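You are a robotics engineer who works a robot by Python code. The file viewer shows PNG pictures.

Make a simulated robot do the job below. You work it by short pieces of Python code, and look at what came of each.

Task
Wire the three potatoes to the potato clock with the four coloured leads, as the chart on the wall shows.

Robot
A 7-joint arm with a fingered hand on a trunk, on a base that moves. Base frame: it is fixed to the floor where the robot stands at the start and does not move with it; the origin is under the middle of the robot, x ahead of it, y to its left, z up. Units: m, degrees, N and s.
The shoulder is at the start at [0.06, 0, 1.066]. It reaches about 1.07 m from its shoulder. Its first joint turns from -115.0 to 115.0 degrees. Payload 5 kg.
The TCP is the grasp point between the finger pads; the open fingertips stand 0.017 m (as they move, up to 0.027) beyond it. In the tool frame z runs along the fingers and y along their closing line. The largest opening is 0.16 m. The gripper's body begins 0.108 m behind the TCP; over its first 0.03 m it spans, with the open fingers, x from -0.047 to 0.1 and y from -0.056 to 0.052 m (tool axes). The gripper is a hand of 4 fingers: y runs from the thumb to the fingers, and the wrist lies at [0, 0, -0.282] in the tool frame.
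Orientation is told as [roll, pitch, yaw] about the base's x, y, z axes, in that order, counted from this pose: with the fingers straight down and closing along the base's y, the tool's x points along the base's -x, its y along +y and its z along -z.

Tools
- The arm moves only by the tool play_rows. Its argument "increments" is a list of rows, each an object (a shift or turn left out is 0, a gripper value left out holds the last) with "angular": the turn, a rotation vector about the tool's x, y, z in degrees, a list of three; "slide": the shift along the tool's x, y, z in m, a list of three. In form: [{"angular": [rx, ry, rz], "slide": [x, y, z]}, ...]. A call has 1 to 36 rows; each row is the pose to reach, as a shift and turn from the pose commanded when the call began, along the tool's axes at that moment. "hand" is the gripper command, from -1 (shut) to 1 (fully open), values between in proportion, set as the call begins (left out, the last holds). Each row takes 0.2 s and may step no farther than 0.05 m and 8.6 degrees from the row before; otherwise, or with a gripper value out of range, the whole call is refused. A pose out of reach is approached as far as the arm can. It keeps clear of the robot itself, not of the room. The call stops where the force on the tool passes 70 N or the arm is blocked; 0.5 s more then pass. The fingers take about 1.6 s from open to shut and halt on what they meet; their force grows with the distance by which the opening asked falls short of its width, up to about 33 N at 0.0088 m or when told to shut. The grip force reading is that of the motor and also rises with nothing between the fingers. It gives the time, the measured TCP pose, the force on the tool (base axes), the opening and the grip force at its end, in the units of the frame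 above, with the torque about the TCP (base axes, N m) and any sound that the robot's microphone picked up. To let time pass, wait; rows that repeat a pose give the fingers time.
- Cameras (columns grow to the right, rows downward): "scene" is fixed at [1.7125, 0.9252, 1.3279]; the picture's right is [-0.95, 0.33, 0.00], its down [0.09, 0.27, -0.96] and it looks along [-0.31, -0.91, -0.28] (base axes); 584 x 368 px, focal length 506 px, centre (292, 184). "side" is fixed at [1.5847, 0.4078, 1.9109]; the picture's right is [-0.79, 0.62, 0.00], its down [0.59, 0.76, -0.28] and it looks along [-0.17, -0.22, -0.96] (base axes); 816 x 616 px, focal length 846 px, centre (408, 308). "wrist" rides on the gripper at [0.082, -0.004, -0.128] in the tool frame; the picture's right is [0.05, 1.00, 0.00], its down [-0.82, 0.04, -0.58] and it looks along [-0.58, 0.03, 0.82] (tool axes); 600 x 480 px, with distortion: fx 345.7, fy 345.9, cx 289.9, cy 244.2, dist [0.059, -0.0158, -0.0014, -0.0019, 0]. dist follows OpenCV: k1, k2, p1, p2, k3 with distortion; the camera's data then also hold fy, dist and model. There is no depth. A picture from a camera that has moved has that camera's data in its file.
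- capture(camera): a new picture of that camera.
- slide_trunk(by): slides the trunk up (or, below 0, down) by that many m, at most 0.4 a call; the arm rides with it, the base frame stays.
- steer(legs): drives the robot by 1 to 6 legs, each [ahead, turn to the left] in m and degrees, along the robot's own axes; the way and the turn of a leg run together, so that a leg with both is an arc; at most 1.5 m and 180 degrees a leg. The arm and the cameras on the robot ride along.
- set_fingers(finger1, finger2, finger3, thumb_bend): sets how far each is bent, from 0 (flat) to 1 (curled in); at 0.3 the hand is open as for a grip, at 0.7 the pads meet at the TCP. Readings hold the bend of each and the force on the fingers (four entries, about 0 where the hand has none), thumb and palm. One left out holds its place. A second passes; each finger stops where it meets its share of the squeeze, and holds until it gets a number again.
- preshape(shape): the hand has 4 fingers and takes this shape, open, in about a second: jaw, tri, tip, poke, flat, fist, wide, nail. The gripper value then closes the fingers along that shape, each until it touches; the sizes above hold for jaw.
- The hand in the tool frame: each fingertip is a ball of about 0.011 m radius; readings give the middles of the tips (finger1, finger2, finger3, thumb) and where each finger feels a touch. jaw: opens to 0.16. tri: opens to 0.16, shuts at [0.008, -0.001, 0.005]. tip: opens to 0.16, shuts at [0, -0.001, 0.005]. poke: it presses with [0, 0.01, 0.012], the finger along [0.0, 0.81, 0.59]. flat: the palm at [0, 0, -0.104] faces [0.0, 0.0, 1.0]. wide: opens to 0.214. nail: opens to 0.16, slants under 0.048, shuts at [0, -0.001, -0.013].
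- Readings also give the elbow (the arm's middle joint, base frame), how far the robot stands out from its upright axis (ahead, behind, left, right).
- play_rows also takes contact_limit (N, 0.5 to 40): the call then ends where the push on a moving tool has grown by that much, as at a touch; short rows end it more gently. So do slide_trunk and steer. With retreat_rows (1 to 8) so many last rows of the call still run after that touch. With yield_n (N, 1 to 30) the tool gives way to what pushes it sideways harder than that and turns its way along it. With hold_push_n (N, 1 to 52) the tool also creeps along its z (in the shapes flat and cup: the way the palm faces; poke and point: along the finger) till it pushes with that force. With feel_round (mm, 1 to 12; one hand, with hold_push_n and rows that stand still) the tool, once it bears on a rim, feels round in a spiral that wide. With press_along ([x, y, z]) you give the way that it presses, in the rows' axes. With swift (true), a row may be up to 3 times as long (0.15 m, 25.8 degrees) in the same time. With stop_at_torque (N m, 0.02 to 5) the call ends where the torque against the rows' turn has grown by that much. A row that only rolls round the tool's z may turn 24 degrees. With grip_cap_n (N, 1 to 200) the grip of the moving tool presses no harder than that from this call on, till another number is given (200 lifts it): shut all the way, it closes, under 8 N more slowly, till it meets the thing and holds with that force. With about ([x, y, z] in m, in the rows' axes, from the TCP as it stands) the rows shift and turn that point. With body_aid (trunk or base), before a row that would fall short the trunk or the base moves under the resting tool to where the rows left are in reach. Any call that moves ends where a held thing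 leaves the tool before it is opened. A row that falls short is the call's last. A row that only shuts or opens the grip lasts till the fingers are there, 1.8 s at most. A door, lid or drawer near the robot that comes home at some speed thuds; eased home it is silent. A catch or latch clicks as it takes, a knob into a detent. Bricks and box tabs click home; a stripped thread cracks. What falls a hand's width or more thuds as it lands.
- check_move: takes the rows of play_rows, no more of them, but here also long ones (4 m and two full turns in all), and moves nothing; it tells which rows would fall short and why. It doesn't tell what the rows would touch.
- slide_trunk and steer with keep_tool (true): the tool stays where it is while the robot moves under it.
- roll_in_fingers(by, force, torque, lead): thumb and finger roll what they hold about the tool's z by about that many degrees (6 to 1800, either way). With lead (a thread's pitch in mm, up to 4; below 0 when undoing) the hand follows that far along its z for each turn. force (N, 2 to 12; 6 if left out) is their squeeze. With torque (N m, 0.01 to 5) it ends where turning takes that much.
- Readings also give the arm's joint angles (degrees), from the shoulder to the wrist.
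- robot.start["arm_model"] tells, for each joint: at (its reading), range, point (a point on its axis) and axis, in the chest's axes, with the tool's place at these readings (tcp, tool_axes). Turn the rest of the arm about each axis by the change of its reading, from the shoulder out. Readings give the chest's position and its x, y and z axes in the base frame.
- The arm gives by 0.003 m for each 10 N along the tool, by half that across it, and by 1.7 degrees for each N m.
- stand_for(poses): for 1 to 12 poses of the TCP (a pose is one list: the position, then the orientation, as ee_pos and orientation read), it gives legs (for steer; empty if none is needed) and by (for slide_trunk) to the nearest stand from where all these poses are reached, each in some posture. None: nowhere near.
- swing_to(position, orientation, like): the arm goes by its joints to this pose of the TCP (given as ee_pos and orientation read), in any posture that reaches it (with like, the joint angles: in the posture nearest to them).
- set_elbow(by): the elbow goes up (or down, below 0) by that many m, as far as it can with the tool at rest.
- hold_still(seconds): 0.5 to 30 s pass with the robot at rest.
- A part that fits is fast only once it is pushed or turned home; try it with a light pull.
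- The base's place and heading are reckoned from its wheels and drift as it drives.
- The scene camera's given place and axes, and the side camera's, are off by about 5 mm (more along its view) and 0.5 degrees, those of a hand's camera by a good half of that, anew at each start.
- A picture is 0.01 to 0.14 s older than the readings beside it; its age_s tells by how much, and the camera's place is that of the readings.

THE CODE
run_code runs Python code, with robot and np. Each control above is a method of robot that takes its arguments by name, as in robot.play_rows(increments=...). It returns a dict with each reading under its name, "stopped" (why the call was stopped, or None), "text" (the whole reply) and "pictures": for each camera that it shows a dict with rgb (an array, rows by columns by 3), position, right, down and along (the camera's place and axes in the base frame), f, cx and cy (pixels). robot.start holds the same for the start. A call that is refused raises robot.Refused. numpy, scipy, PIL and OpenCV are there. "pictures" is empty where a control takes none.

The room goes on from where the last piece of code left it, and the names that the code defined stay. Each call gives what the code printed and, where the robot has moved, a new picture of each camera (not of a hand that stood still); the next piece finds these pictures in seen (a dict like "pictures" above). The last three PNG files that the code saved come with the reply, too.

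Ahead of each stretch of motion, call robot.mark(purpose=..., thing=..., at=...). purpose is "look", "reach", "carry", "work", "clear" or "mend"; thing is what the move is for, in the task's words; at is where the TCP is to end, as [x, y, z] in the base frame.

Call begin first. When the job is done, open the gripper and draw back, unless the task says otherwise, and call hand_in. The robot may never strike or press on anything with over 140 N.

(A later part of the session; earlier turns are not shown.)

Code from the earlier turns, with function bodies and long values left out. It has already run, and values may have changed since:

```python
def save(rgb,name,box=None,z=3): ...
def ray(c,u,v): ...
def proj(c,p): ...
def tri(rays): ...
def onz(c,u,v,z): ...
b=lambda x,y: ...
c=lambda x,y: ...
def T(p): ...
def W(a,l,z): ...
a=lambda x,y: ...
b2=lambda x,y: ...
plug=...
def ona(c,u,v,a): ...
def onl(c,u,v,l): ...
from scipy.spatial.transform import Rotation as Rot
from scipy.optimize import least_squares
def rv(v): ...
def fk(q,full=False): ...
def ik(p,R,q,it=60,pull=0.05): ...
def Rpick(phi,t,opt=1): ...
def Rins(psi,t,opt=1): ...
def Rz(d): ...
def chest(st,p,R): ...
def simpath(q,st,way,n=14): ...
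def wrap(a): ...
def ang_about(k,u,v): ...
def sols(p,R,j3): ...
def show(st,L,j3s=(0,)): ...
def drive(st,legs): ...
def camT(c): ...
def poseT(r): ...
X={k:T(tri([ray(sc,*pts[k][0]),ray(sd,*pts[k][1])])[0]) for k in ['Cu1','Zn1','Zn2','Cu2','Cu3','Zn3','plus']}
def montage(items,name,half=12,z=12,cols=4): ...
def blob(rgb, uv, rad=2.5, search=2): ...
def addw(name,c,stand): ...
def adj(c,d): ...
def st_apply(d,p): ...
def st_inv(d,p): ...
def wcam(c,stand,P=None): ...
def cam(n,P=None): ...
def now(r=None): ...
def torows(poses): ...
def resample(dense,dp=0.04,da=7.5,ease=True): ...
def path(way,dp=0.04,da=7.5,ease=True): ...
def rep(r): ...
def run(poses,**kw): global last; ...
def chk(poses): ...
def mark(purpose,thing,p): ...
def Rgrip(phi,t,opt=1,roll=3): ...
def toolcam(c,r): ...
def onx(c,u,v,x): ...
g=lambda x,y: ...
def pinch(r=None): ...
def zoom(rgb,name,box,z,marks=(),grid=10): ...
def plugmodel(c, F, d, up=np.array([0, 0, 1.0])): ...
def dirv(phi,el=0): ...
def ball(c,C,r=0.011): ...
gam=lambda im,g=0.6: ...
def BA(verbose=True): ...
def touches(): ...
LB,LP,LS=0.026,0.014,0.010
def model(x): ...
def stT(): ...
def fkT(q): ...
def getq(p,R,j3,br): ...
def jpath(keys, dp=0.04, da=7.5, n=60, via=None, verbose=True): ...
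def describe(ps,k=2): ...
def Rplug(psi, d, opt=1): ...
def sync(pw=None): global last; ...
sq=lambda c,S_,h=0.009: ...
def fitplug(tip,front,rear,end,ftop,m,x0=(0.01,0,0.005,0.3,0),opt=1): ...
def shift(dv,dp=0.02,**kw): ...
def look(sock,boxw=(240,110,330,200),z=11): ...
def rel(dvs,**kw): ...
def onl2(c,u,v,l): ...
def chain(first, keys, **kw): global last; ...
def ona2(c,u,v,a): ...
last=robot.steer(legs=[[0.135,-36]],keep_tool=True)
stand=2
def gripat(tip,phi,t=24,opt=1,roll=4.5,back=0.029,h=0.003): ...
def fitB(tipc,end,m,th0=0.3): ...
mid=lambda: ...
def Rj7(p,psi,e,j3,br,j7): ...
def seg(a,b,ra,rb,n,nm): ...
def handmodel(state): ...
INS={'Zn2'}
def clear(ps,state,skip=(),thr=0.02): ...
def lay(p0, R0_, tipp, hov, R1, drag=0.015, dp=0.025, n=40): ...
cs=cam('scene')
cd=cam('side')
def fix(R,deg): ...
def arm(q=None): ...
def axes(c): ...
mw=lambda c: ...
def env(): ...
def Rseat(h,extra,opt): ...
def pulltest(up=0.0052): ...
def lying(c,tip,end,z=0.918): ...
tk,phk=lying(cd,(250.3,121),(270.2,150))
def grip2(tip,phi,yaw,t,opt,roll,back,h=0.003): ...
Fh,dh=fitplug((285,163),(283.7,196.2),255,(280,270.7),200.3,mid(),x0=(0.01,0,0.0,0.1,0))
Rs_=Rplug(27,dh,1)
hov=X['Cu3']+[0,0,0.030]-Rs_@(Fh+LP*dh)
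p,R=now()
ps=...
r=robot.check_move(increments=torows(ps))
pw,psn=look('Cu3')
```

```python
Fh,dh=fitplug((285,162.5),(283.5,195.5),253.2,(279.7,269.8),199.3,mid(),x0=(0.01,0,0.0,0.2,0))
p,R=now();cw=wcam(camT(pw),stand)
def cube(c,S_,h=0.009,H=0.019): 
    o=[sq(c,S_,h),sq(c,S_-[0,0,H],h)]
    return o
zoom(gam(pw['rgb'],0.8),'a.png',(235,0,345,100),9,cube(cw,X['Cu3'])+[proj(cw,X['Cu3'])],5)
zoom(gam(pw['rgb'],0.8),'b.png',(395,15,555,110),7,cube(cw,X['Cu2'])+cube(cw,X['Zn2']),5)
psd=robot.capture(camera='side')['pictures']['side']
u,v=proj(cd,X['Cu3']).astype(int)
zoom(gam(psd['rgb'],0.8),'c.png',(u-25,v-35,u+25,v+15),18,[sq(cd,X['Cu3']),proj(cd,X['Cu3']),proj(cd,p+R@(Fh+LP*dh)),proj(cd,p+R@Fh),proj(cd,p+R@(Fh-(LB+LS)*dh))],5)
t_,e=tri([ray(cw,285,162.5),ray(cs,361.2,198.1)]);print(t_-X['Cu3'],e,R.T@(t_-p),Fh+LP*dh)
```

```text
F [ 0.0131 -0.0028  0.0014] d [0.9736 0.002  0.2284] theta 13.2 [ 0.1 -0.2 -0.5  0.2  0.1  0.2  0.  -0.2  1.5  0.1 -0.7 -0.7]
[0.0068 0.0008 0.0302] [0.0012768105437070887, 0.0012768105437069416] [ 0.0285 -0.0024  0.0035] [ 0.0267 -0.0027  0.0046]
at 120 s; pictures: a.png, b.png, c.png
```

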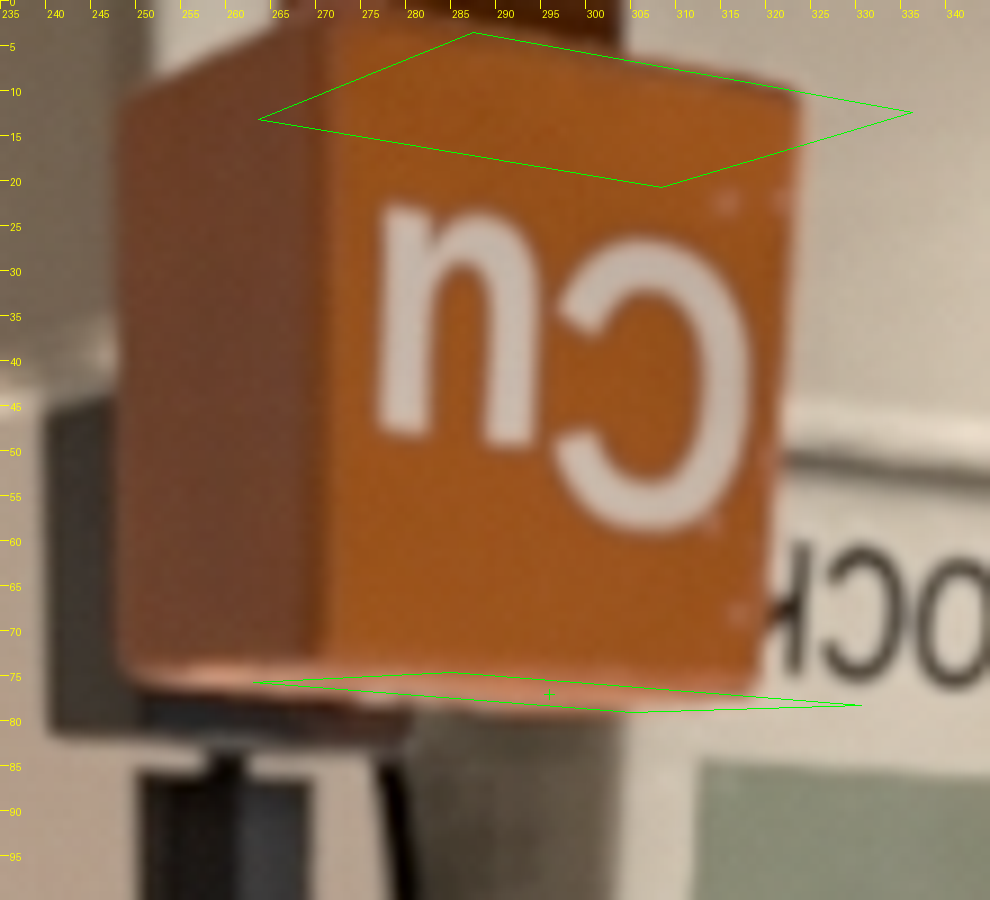

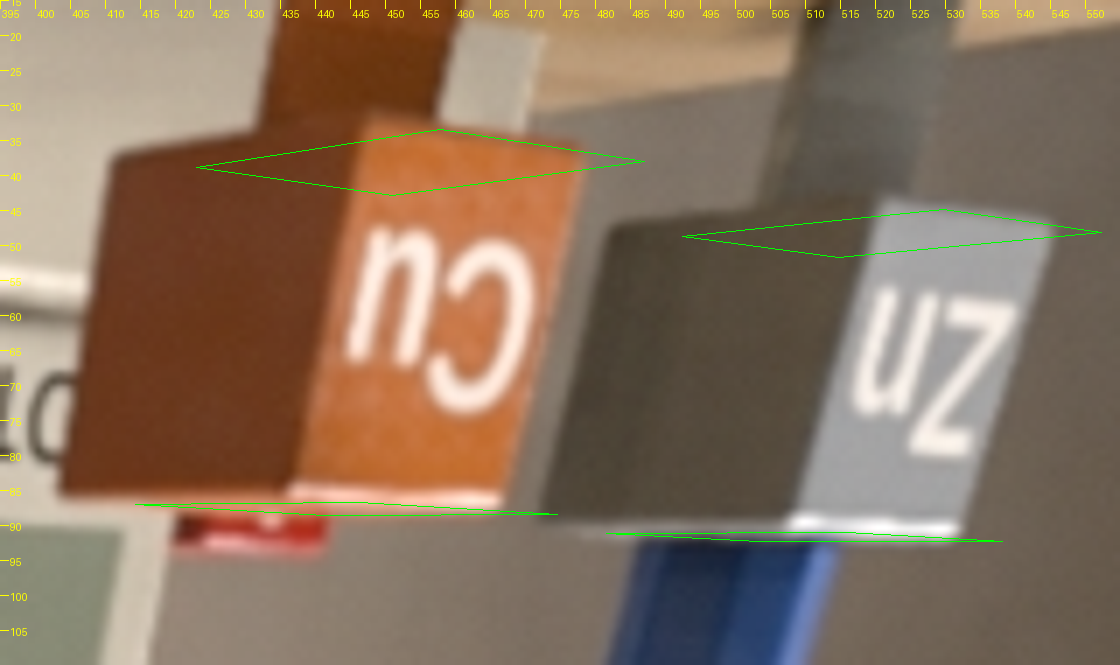

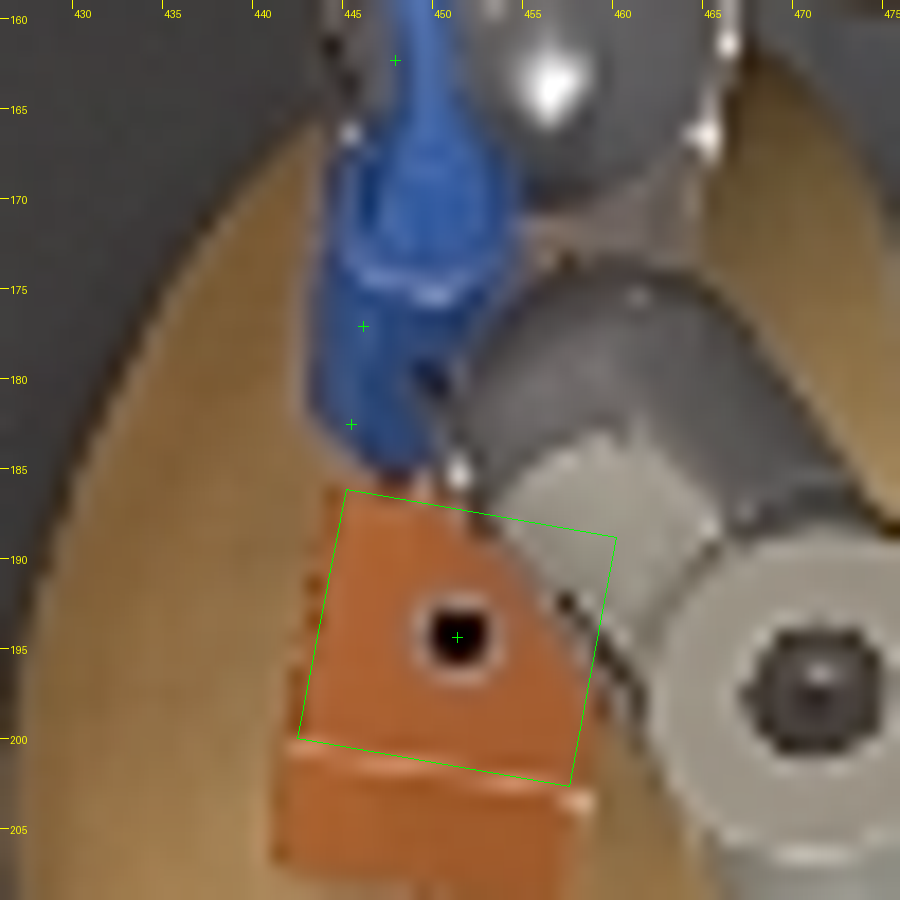

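```python
def pnp(cw,obs,hh=None):
    # obs: (socket,sa,sl,bottom,u,v); gives the shift and turn of the hand's camera
    def mk(x):
        o=dict(cw);Q=rv(x[3:6]);o['position']=cw['position']+x[:3]
        for k in('right','down','along'):o[k]=Q@cw[k]
        return o
    def f(x):
        c=mk(x);e=[(proj(c,X[s]+[sa*x[6],sl*x[6],-b*x[7]])-np.array([u,v]))/0.7 for s,sa,sl,b,u,v in obs]
        return np.r_[np.concatenate(e),x[:3]/0.004,x[3:6]/np.radians(0.4),(x[6]-0.0095)/0.001,(x[7]-0.02)/0.001]
    s=least_squares(f,[0,0,0,0,0,0,0.0095,0.02],x_scale=0.001);x=s.x
    print('shift mm',x[:3]*1000,'turn',np.degrees(x[3:6]),'cube',x[6:]*1000,'res',np.round(s.fun[:-8]*0.7,1))
    c=mk(x);p,R=now();Q=rv(x[3:6])
    return c,cw['position']+x[:3]+Q@(p-cw['position']),Q@R
obs=[('Cu3',1,-1,0,248,75),('Cu3',-1,-1,0,269.5,73.5),('Cu3',-1,1,0,319.2,77),('Cu3',1,-1,1,248,11),('Cu3',-1,1,1,324,10),
('Cu2',1,-1,0,403,86),('Cu2',-1,-1,0,435.5,84.3),('Cu2',-1,1,0,466.3,86.5),('Cu2',1,-1,1,411,37),('Cu2',-1,-1,1,447,31.3),('Cu2',-1,1,1,478.5,35.5),
('Zn2',1,-1,0,471.5,89.7),('Zn2',-1,-1,0,507.8,88.5),('Zn2',-1,1,0,531.5,90.3),('Zn2',1,-1,1,482,47),('Zn2',-1,-1,1,521,43.3),('Zn2',-1,1,1,545.3,46.5)]
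c2,p2,R2=pnp(cw,obs)
tipw=p2+R2@(Fh+LP*dh);print('tip-socket',tipw-X['Cu3'],R2@dh)
t_,e=tri([ray(c2,285,162.5),ray(cs,361.2,198.1)]);print(t_-X['Cu3'],e,R2.T@(t_-p2))
print(proj(cs,tipw),proj(cd,p2+R2@Fh),proj(cd,p2+R2@(Fh-LB*dh)))
```

```text
shift mm [-1.6627  4.5011  0.0938] turn [0.2104 0.0621 0.0079] cube [ 9.5085 19.0374] res [ 0.2 -0.6  0.3 -0.4  0.1 -0.1 -0.5  0.3 -0.1  0.3 -0.  -0.4  0.5  0.8
  0.2  0.4 -0.   0.  -0.1 -0.2 -0.   0.4  0.3 -0.2 -0.3  0.8 -0.   0.3
  0.1 -0.1 -0.3 -0.9 -0.1 -0.5]
tip-socket [0.0066 0.0056 0.0319] [ 0.0054  0.0179 -0.9998]
[0.0053 0.005  0.031 ] [0.000628341357746541, 0.000628341357746365] [ 0.0279 -0.0026  0.0033]
[360.4585 197.2579] [446.9448 180.7854] [448.2307 170.2481]
at 120 s; pictures: none, as the robot has not moved
```

```python
tipT=np.array([0.0277,-0.0026,0.0035]);Fh=tipT-LP*dh
p,R=now();Q=rv(np.cross(R2@dh,[0,0,-1.]));Rn=Q@R
pn=p+R@tipT+np.array([-0.0053,-0.005,-0.027])-Rn@tipT
run(path([(p+(pn-p)*[0.9,0.9,0.5],Rn),(pn,Rn)],dp=0.014))
pw,psn=look('Cu3',(235,85,335,200),9);print(now()[0]-pn)
p,R=now();psd=robot.capture(camera='side')['pictures']['side'];u,v=proj(cd,X['Cu3']).astype(int)
zoom(gam(psd['rgb'],0.8),'c.png',(u-25,v-35,u+25,v+15),18,[proj(cd,X['Cu3']+[0,0,0.018]),proj(cd,X['Cu3']+[0,0,0.044])],5)
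```

```text
stop None | p [ 0.0673 -0.1075  1.0312] | F [-0.1696  0.4138 -0.7   ] | w 0.0012 g 14.9 | ff [0.1, 13.1, 0.1, 0.0, 13.2, 0.1] | q [35.6, 49.4, -6.6, 128.7, -54.9, -97.6, -58.5]
   tips [[0.0304, 0.0936, 0.0038], [0.0004, 0.0109, -0.0112], [-0.0299, 0.0948, 0.0057], [-0.0005, -0.0175, -0.0131]] {'touch': [None, [0.0004, 0.0034, -0.0022], None, [-0.0001, -0.0087, -0.001]], "joints allow a turn about the tool's z of": [240.0, -160.0], 'stops so far': '2, the hardest at 73 N'}
tip-socket [ 0.0023 -0.0045  0.0041] axis [ 0.0015 -0.0093 -1.    ] hole px [298.2173 151.9219] [364.2503 213.0542]
[0.0005 0.     0.0001]
at 121 s; pictures: scene, wrist, side, a.png, b.png, c.png
```

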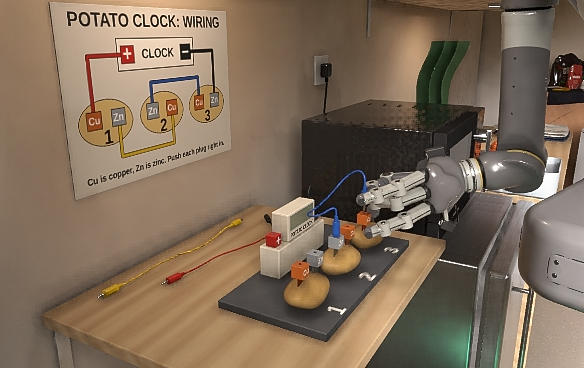

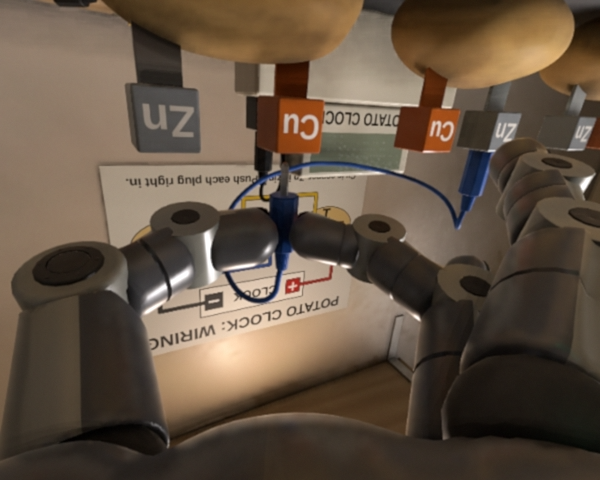

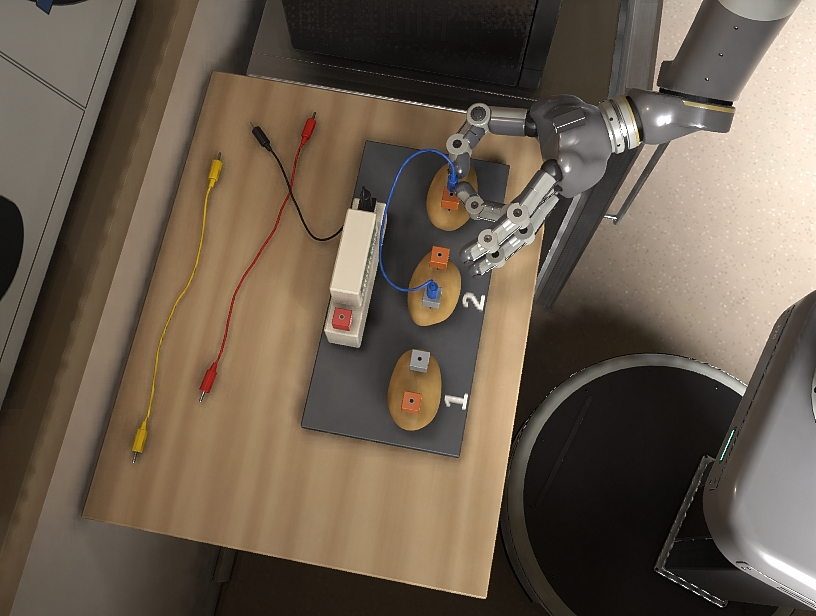

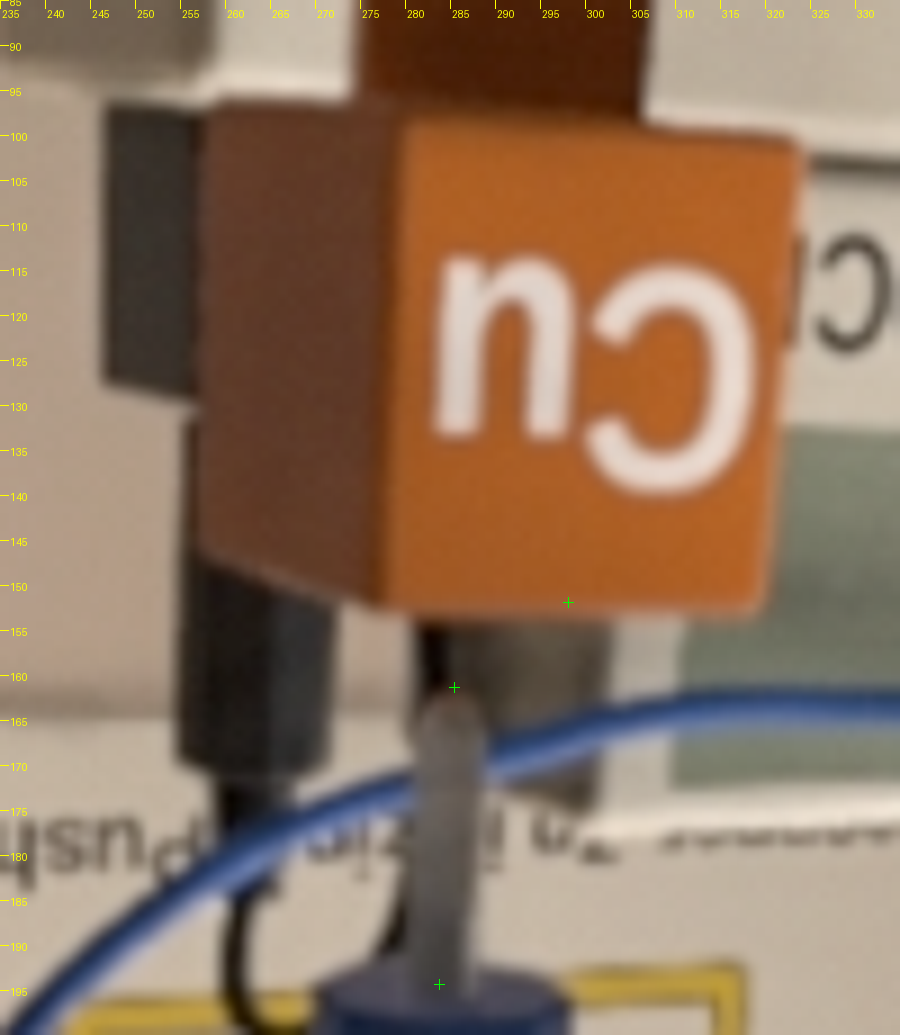

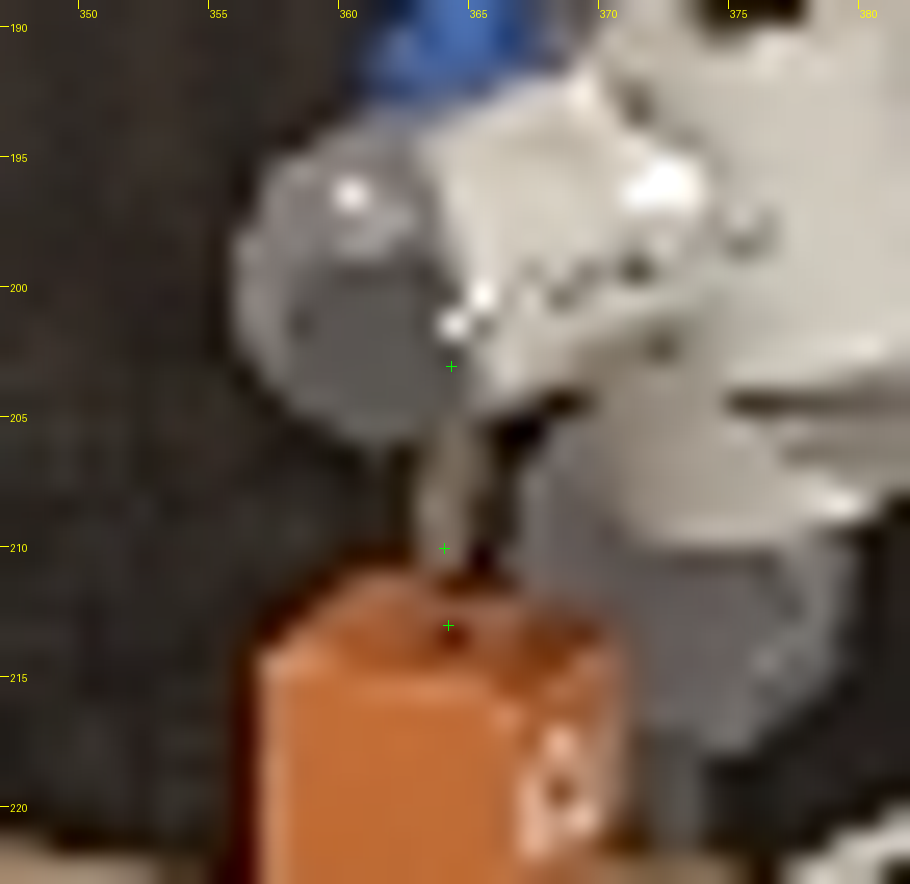

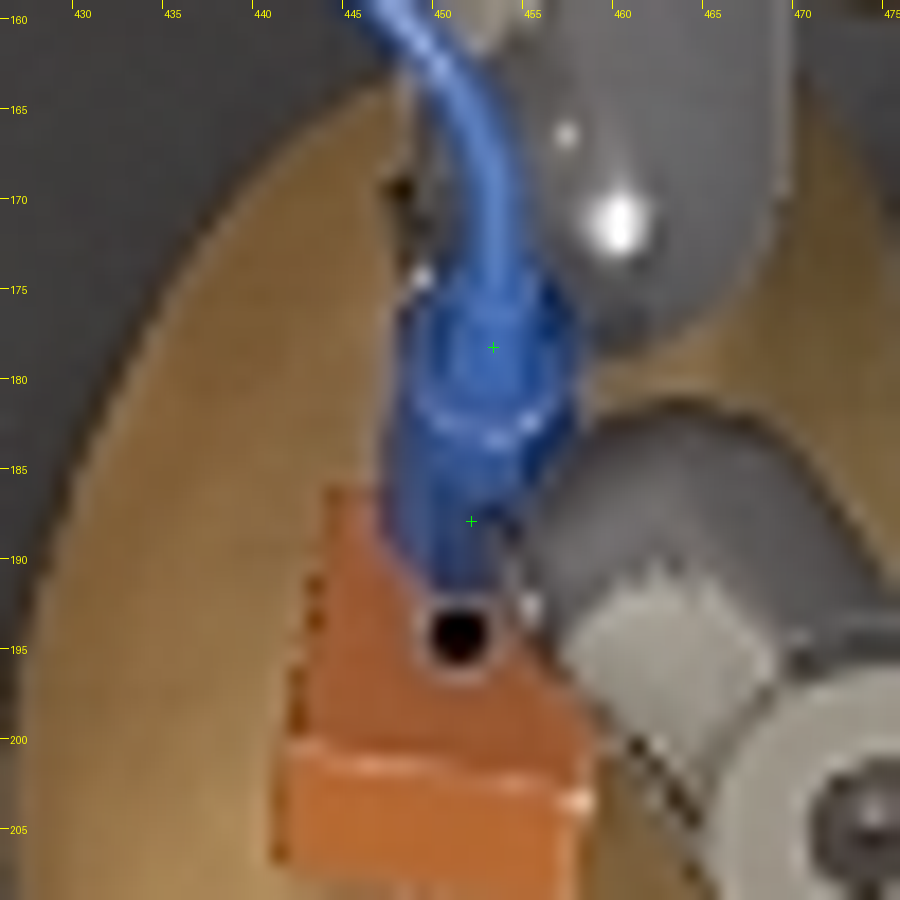

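```python
mark('work','blue plug into Cu of potato 3',X['Cu3']+[0,0,0.014])
d=np.array([-0.0006,0.0003,0]);z0=now()[0][2]
r=rel([d+[0,0,-z] for z in(0.002,0.005,0.008,0.011,0.014,0.017,0.0195,0.0215)],contact_limit=16)
pw,psn=look('Cu3',(235,100,335,215),9);print(z0-now()[0][2],r.get('heard'),r['text'][:200])
```

```text
stop None | p [ 0.0663 -0.1061  1.0147] | F [ 4.018  -1.7849 11.    ] | w 0.0008 g 32.7 | ff [0.1, 25.1, 0.0, 0.0, 29.0, 0.0] | q [35.9, 52.6, -6.3, 127.4, -54.2, -98.0, -60.4]
   tips [[0.0304, 0.0936, 0.0038], [0.0004, 0.0109, -0.0112], [-0.0303, 0.0945, 0.0054], [-0.0005, -0.0175, -0.0131]] {'touch': [None, [-0.0008, 0.0041, -0.0009], None, [0.0007, -0.0088, -0.0008]], "joints allow a turn about the tool's z of": [240.0, -160.0], 'heard': 'snap', 'stops so far': '2, the hardest at 73 N'}
tip-socket [ 0.0002 -0.0037 -0.0139] axis [ 0.0067 -0.0137 -0.9999] hole px [291.2262 193.7726] [364.2503 213.0542]
0.018047917837024086 snap clock: 123.2
ee_pos: [1.2791, 0.1173, 1.0147]
orientation: [-4.6, -76.7, -17.2]
wrist_force: [1.3, -4.2, 11.0]
moment: [-0.06, 0.05, 0.0]
gripper_width: 0.0008
grasp_force: 32.7
shape: nail
bend: [0.2
at 123 s; pictures: scene, wrist, side, a.png, b.png
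```

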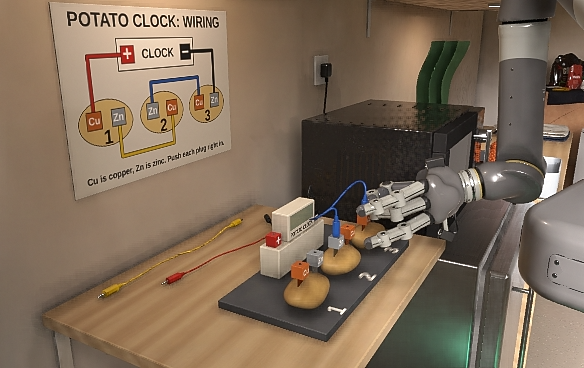

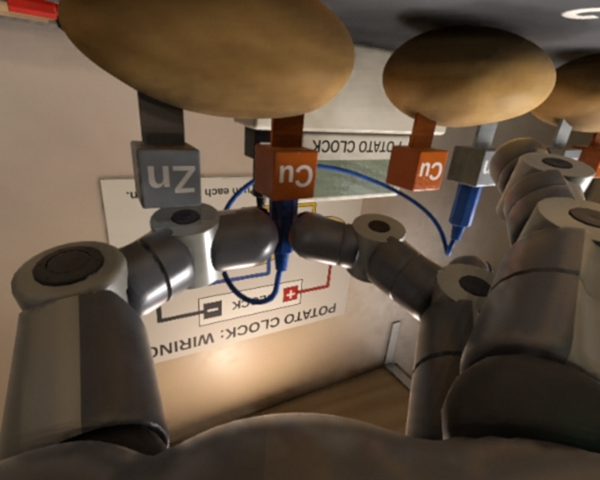

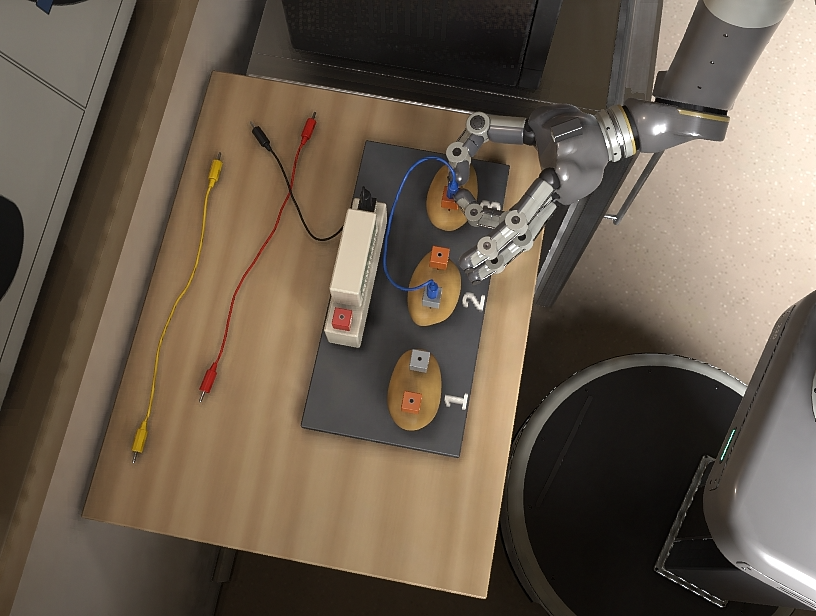

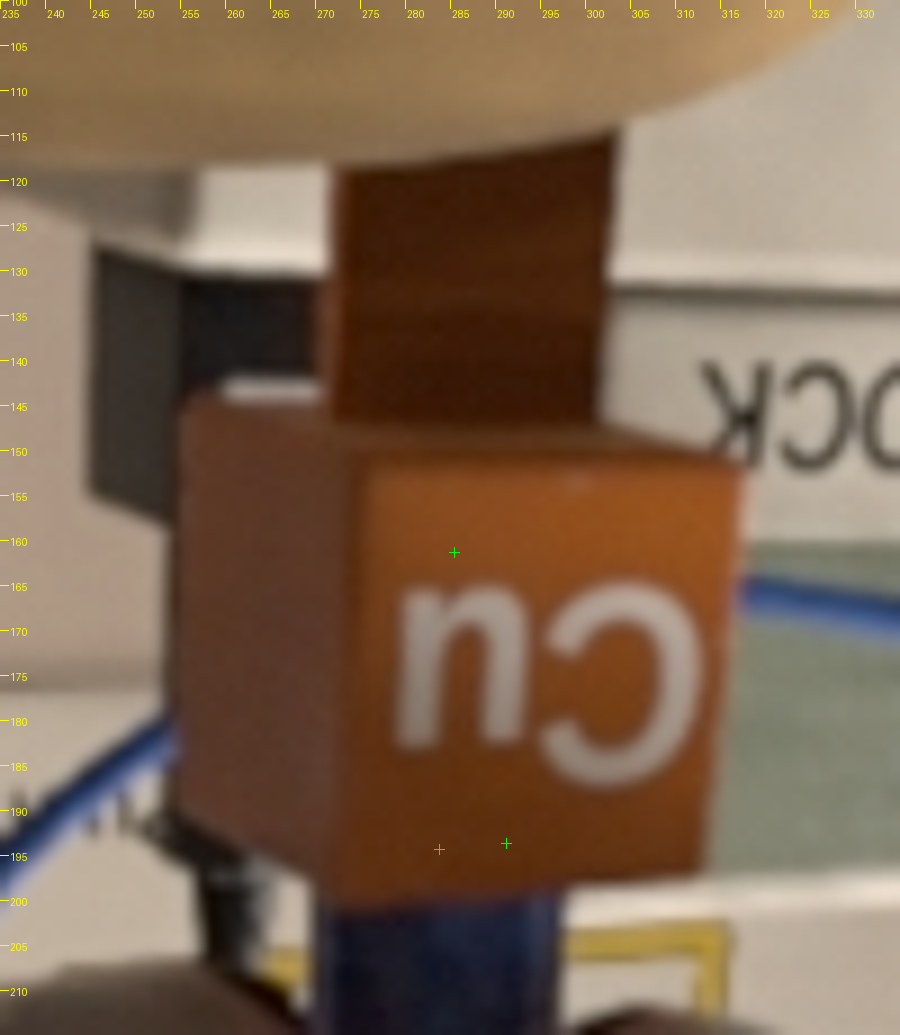

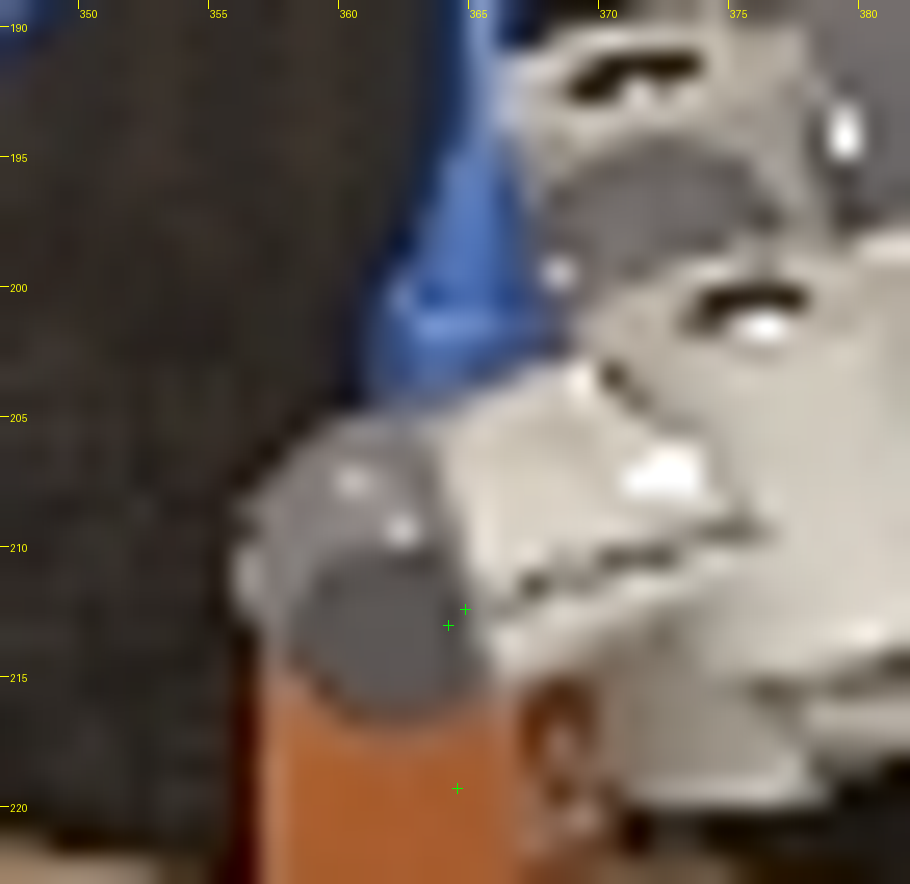

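```python
f,dz=pulltest(0.0055);print(f,dz)
if f<-2.5:
    INS.add('Cu3');mark('clear','blue plug in Cu of potato 3',now()[0])
    rel([(0,0,-0.0015)]*3,hand=-0.72);sync()
```

```text
stop None | p [ 0.0672 -0.1068  1.0156] | F [ 0.8663 -1.2882 -6.8   ] | w 0.0007 g 32.6 | ff [0.1, 25.3, 0.1, 0.0, 26.3, 0.1] | q [35.8, 52.0, -6.3, 127.7, -54.4, -97.8, -60.0]
   tips [[0.0304, 0.0936, 0.0038], [0.0004, 0.0109, -0.0112], [-0.0303, 0.0945, 0.0054], [-0.0005, -0.0175, -0.0131]] {'mean force': [0.3, -1.43, -7.22], 'touch': [None, [0.0, 0.0038, -0.0013], None, [0.0, -0.0096, -0.0008]], "joints allow a turn about the tool's z of": [240.0, -160.0], 'stops so far': '2, the hardest at 73 N'}
moved up by 0.0009
-7.22 0.0008837315367333787
stop None | p [ 0.0672 -0.1068  1.0158] | F [ 0.5739 -0.1031  0.2   ] | w 0.0193 g 0.0 | ff [0.1, 0.0, 0.0, 0.0, 0.0, 0.0] | q [35.8, 52.1, -6.3, 127.6, -54.4, -97.8, -59.9]
   tips [[0.0307, 0.1133, -0.0064], [-0.0005, 0.0216, -0.0114], [-0.0302, 0.1126, -0.005], [0.0001, -0.024, -0.0141]] {'mean force': [0.01, 0.0, -0.26], "joints allow a turn about the tool's z of": [240.0, -160.0], 'stops so far': '2, the hardest at 73 N'}
at 125 s; pictures: scene, wrist, side
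```

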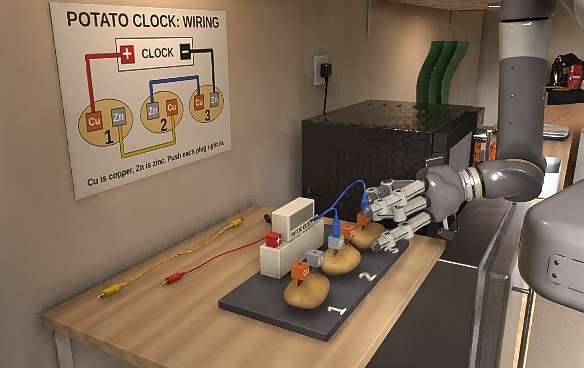

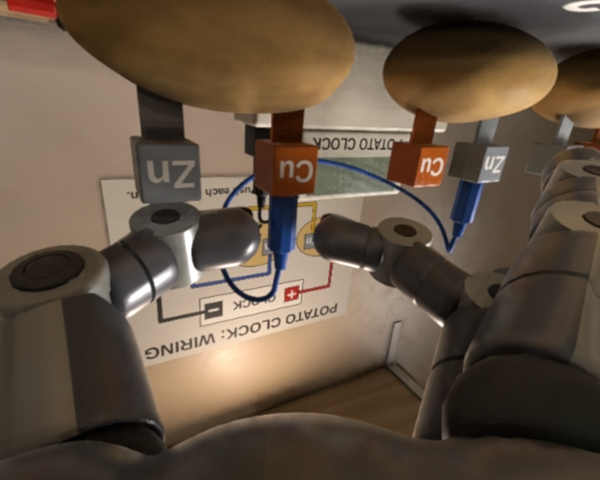

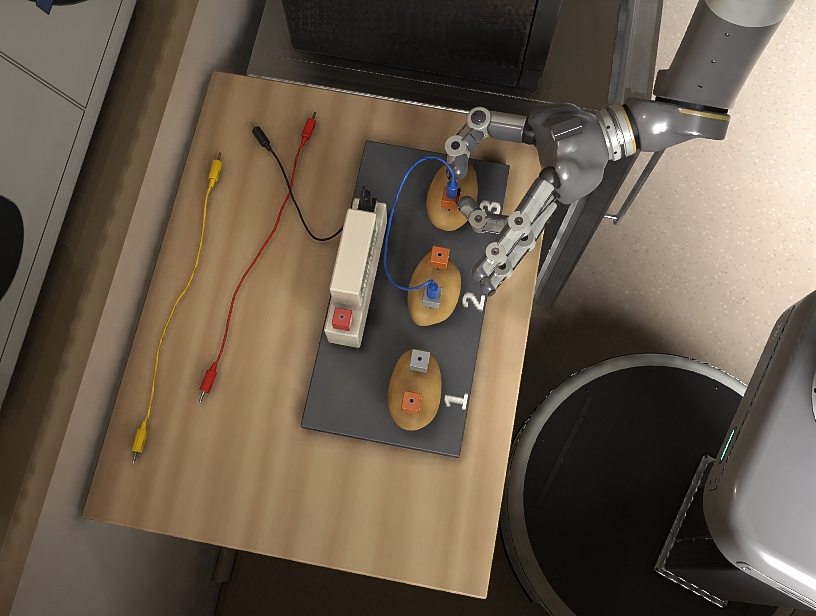

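```python
psd=robot.capture(camera='side')['pictures']['side']
zoom(gam(psd['rgb'],0.7),'a.png',(200,100,330,200),8,plugmodel(cd,np.r_[tk[:2],0.918]-LP*dirv(phk),dirv(phk)),5)
print(tk,phk,plug)
st=stT();print(st)
pg,Rg=gripat(tk,phk,24,1)
clear([(pg,Rg)],'open',thr=0.04);clear([(pg,Rg)],'shut',thr=0.04)
Rz=Rplug(27,np.array([.95,0,.31]),1);pz=X['Zn3']+[0,0,0.016]
show(st,[('pickA',(pg,Rg)),('Zn3',(pz,Rz))],(-40,-25,-10,10))
for h in(10,20,30,40):
    Rz=Rplug(h,np.array([.95,0,.31]),1);clear([(pz,Rz)],'shut',skip=('Zn3',));clear([(pz,Rz)],'open',skip=('Zn3',))
```

```text
[ 0.3452 -0.198   0.918 ] -45.3939276756387 {'yR': ((220.14285714285714, 152.14285714285714), (218.0, 160.42857142857144), (212.85714285714286, 179.28571428571428)), 'rR': ((315.0, 111.85714285714286), (312.2857142857143, 119.28571428571428), (305.7142857142857, 137.14285714285714)), 'kR': ((309.8571428571429, 195.0), (308.8571428571429, 203.57142857142856), (306.2857142857143, 222.85714285714286)), 'yL': ((133.5, 463.3333333333333), (136.83333333333334, 451.6666666666667), (143.0, 429.6666666666667)), 'rL': ((200.16666666666669, 402.5), (204.5, 391.1666666666667), (212.5, 370.8333333333333)), 'kL': ((258.33333333333337, 520.3333333333334), (260.33333333333337, 507.5), (263.66666666666663, 485.0)), 'bR': ((539.75, 138.75), (538.25, 145.75), (534.5, 165.5)), 'bL': ((478.5, 443.75), (480.75, 432.5), (485.0, 410.5))}
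(np.float64(-0.42281860647485636), np.float64(0.10838028420192782), np.float64(1.2640342905344704), np.float64(-17.396834767513706))
clearance mm: {'table': '1 thumb@0', 'board': '33 idle@0'}
clearance mm: {'table': '-17 idle@0'}
(np.float64(-0.42281860647485636), np.float64(0.10838028420192782), np.float64(1.2640342905344704), np.float64(-17.396834767513706))
Traceback (most recent call last):
  File "code97", line 8, in <module>
    show(st,[('pickA',(pg,Rg)),('Zn3',(pz,Rz))],(-40,-25,-10,10))
    ~~~~^^^^^^^^^^^^^^^^^^^^^^^^^^^^^^^^^^^^^^^^^^^^^^^^^^^^^^^^^
  File "code8", line 29, in show
    pc,Rc=chest(st,p,R)
          ~~~~~^^^^^^^^
  File "code7", line 6, in chest
    Rb=Rz(st[3]);return Rb.T@(np.array(p)-np.array(st[:3])),Rb.T@R
TypeError: 'numpy.ndarray' object is not callable
at 125 s; pictures: a.png
```

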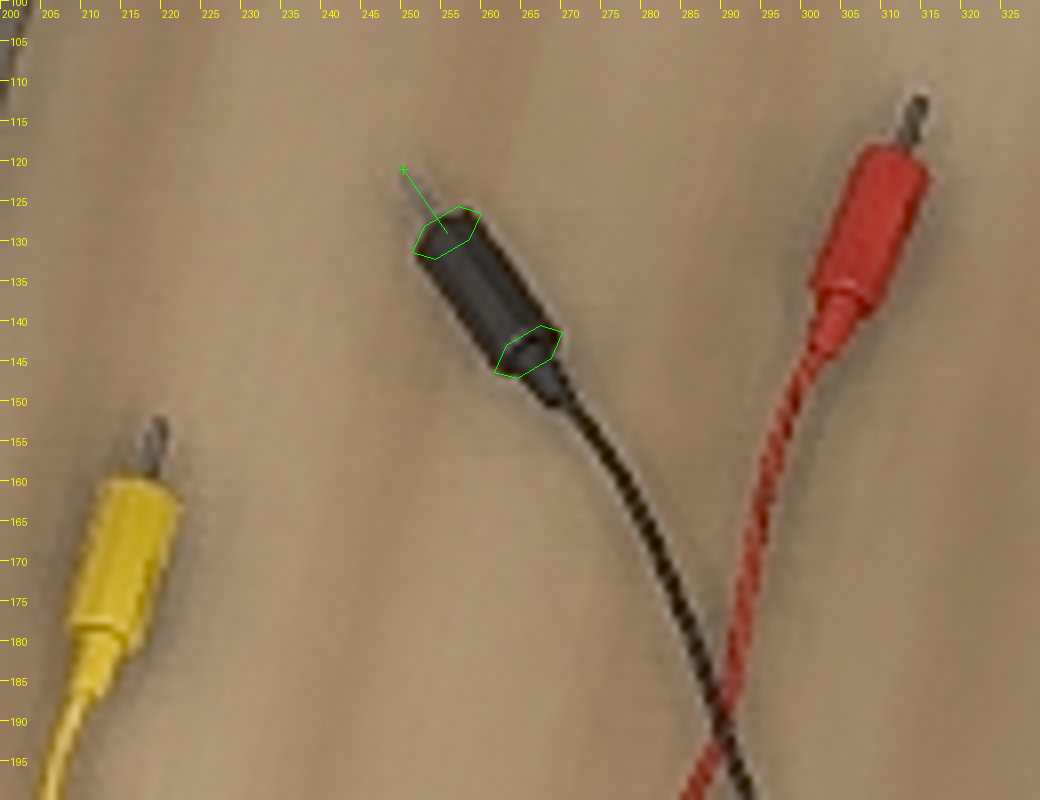

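```python
Rz=lambda a:Rot.from_euler('z',a,degrees=True).as_matrix()
print(fkT(np.array(last['joint angles']))[0],now()[0],getq(*now(),last['joint angles'][2],-1).round())
LY={}
def sidep(k):
    t,f,e=plug[k];a_,b_=onz(cd,*t,0.918),onz(cd,*e,0.918);d=a_-b_;return a_,np.degrees(np.arctan2(d[1],d[0]))
for k in('yR','yL','rR','rL'):LY[k]=sidep(k);print(k,LY[k])
_env2=env
def env():
    B=_env2()
    for k,(t,ph) in LY.items():
        for j,(s,h) in enumerate(((0.004,0.002),(0.01,0.002),(0.02,0.006),(0.027,0.006),(0.034,0.006),(0.044,0.004))):
            c=t-s*dirv(ph);B[k+str(j)]=(c-[h,h,h],c+[h,h,h])
    return B
clear([(pg,Rg)],'open',thr=0.02);clear([(pg,Rg)],'shut',thr=0.02)
Rq=Rplug(27,np.array([.95,0,.31]),1);pz=X['Zn3']+[0,0,0.016]
show(st,[('pickA',(pg,Rg)),('Zn3',(pz,Rq))],(-40,-25,-10,10))
for h in(10,20,30,40):
    Rq=Rplug(h,np.array([.95,0,.31]),1);clear([(pz,Rq)],'shut',skip=('Zn3',));clear([(pz,Rq)],'open',skip=('Zn3',))
```

```text
[ 0.0671 -0.1058  1.0141] [ 0.0658 -0.1071  1.015 ] [ 36.  52.  -6. 128. -55. -98. -60.]
yR (array([ 0.3731, -0.1469,  0.918 ]), np.float64(-89.33624013637318))
yL (array([0.3719, 0.2612, 0.918 ]), np.float64(89.95213411389624))
rR (array([ 0.2647, -0.2276,  0.918 ]), np.float64(-95.64376929349162))
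rL (array([0.314, 0.177, 0.918]), np.float64(83.3456803527459))
clearance mm: {'table': '1 thumb@0', 'yR2': '2 thumb@0', 'yR3': '3 thumb@0', 'yR4': '5 thumb@0', 'rR3': '6 f2@0', 'rR4': '6 f2@0', 'yR1': '6 thumb@0', 'yR0': '6 thumb@0', 'rR2': '6 f2@0', 'rR5': '13 f2@0', 'yR5': '14 thumb@0', 'rR1': '15 f2@0', 'rR0': '18 f2@0'}
clearance mm: {'table': '-17 idle@0', 'yR2': '6 thumb@0', 'yR3': '8 thumb@0', 'rR2': '9 idle@0', 'rR3': '10 idle@0', 'rR4': '10 f2@0', 'yR4': '11 thumb@0', 'yR0': '11 thumb@0', 'yR1': '11 thumb@0', 'rR1': '12 idle@0', 'rR0': '13 idle@0', 'rR5': '14 f2@0', 'yR5': '18 thumb@0'}
(np.float64(-0.42281860647485636), np.float64(0.10838028420192782), np.float64(1.2640342905344704), np.float64(-17.396834767513706))
 pickA     [-26, 66, -40, 79, 30, 33, 90] [-133, -33, -73] | [-18, 61, -25, 79, 3, 29, 109] [-162, -29, -56] | [-8, 59, -10, 79, -25, 30, 129] [170, -30, -36] | [5, 59, 10, 79, -58, 37, 146] [141, -37, -15]
 Zn3       [8, 61, -40, 122, 59, 131, 55] [-26, -131, -30] | [22, 53, -25, 122, 63, 110, 64] [-46, -110, -45] | [36, 50, -10, 122, 63, 95, 70] [-60, -95, -53] | [55, 50, 10, 122, 62, 77, 78] [-75, -77, -59]
clearance mm: {'Cu3plug': '6 f2@0', 'Cu3': '13 f2@0', 'Cu2': '17 idle@0'}
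clearance mm: {'Cu3plug': '4 f2@0', 'Cu3': '13 f2@0'}
clearance mm: {'Cu3plug': '12 f2@0', 'Cu3': '17 f2@0'}
clearance mm: {'Cu3plug': '12 f2@0', 'Cu3': '17 f2@0'}
clearance mm: {'Cu3plug': '19 f2@0'}
clearance mm: {'Cu3plug': '19 f2@0'}
clearance mm: {}
clearance mm: {}
at 125 s; pictures: none, as the robot has not moved
```

```python
print([j['range'] for j in robot.start['arm_model']['joints']] if 'joints' in robot.start['arm_model'] else robot.start['arm_model'])
for yaw in(-12,-6,0,6,12):
    pg,Rg=grip2(tk,phk,yaw,24,1,4.5,0.029);print(yaw);clear([(pg,Rg)],'open',thr=0.009);clear([(pg,Rg)],'shut',thr=0.009)
    show(st,[('pickA',(pg,Rg))],(-30,-20,-10))
```

```text
{'at': [15.43, 9.67, 1.56, 100.53, -24.04, 82.7, -127.55], 'range': [[-112.0, 112.0], [-18.0, 155.0], [-147.0, 147.0], [2.0, 147.0], [-164.0, 164.0], [-164.0, 164.0], [-172.0, 172.0]], 'point': [[0.06, 0.0, -0.0999], [0.06, 0.0, 0.0001], [0.0787, -0.0052, 0.1145], [0.1604, -0.0266, 0.3748], [0.2883, -0.0582, 0.3685], [0.5319, -0.1181, 0.2762], [0.532, -0.1181, 0.2062]], 'axis': [[0.0, 0.0, -1.0], [0.2661, 0.9639, 0.0], [0.1619, -0.0447, 0.9858], [0.2401, 0.9707, 0.0046], [0.9114, -0.2238, -0.3453], [0.5278, 0.6865, -0.5002], [0.0002, -0.0001, -1.0]], 'slides': [False, False, False, False, False, False, False], 'tcp': [0.532, -0.1181, -0.0056], 'tool_axes': [[-1.0, 0.0, -0.0002], [0.0, 1.0, -0.0001], [0.0002, -0.0001, -1.0]]}
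-12
clearance mm: {'yR2': '-1 thumb@0', 'yR0': '-0 thumb@0', 'table': '1 thumb@0', 'rR4': '1 f2@0', 'rR3': '2 f2@0', 'yR1': '2 thumb@0', 'yR3': '3 thumb@0', 'rR2': '3 f2@0', 'rR5': '5 f2@0', 'yR4': '9 thumb@0'}
clearance mm: {'table': '-17 idle@0', 'yR2': '3 thumb@0', 'yR0': '6 thumb@0', 'yR1': '6 thumb@0', 'rR4': '7 f2@0', 'yR3': '7 thumb@0', 'rR3': '8 f2@0'}
(np.float64(-0.42281860647485636), np.float64(0.10838028420192782), np.float64(1.2640342905344704), np.float64(-17.396834767513706))
 pickA     [-21, 65, -30, 74, 2, 37, 121] [-159, -37, -40] | [-15, 62, -20, 74, -15, 37, 132] [-176, -37, -29] | [-9, 61, -10, 74, -31, 38, 141] [169, -38, -19]
-6
clearance mm: {'yR2': '-1 thumb@0', 'table': '1 thumb@0', 'yR3': '2 thumb@0', 'yR0': '3 thumb@0', 'rR4': '3 f2@0', 'yR1': '3 thumb@0', 'rR3': '3 f2@0', 'rR2': '4 f2@0', 'yR4': '6 thumb@0', 'rR5': '9 f2@0'}
clearance mm: {'table': '-17 idle@0', 'yR2': '3 thumb@0', 'yR3': '6 thumb@0', 'yR0': '8 thumb@0', 'yR1': '8 thumb@0', 'rR4': '9 f2@0'}
(np.float64(-0.42281860647485636), np.float64(0.10838028420192782), np.float64(1.2640342905344704), np.float64(-17.396834767513706))
 pickA     [-21, 64, -30, 77, 6, 33, 113] [-157, -33, -50] | [-15, 61, -20, 77, -11, 32, 125] [-175, -32, -39] | [-9, 60, -10, 77, -29, 34, 136] [169, -34, -27]
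0
clearance mm: {'table': '1 thumb@0', 'yR2': '2 thumb@0', 'yR3': '3 thumb@0', 'yR4': '5 thumb@0', 'rR3': '6 f2@0', 'rR4': '6 f2@0', 'yR1': '6 thumb@0', 'yR0': '6 thumb@0', 'rR2': '6 f2@0'}
clearance mm: {'table': '-17 idle@0', 'yR2': '6 thumb@0', 'yR3': '8 thumb@0', 'rR2': '9 idle@0'}
(np.float64(-0.42281860647485636), np.float64(0.10838028420192782), np.float64(1.2640342905344704), np.float64(-17.396834767513706))
 pickA     [-21, 63, -30, 79, 12, 30, 103] [-152, -30, -62] | [-15, 60, -20, 79, -7, 29, 116] [-172, -29, -49] | [-8, 59, -10, 79, -25, 30, 129] [170, -30, -36]
6
clearance mm: {'table': '1 thumb@0', 'yR2': '5 thumb@0', 'yR3': '6 thumb@0', 'yR4': '7 thumb@0', 'rR3': '8 f2@0', 'rR2': '9 f2@0'}
clearance mm: {'table': '-17 idle@0', 'rR2': '6 idle@0', 'rR0': '7 idle@0', 'rR1': '8 idle@0', 'rR3': '8 idle@0'}
(np.float64(-0.42281860647485636), np.float64(0.10838028420192782), np.float64(1.2640342905344704), np.float64(-17.396834767513706))
 pickA     [-20, 62, -30, 81, 20, 27, 91] [-146, -27, -75] | [-14, 60, -20, 81, 0, 25, 106] [-167, -25, -61] | [-8, 58, -10, 81, -21, 26, 121] [172, -26, -46]
12
clearance mm: {'table': '1 thumb@0'}
clearance mm: {'table': '-17 idle@0', 'rR0': '3 idle@0', 'rR2': '5 idle@0', 'rR1': '6 idle@0'}
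(np.float64(-0.42281860647485636), np.float64(0.10838028420192782), np.float64(1.2640342905344704), np.float64(-17.396834767513706))
 pickA     [-20, 61, -30, 82, 28, 26, 77] [-139, -26, -90] | [-13, 59, -20, 82, 7, 23, 93] [-161, -23, -75] | [-7, 57, -10, 82, -15, 23, 110] [177, -23, -58]
at 125 s; pictures: none, as the robot has not moved
```

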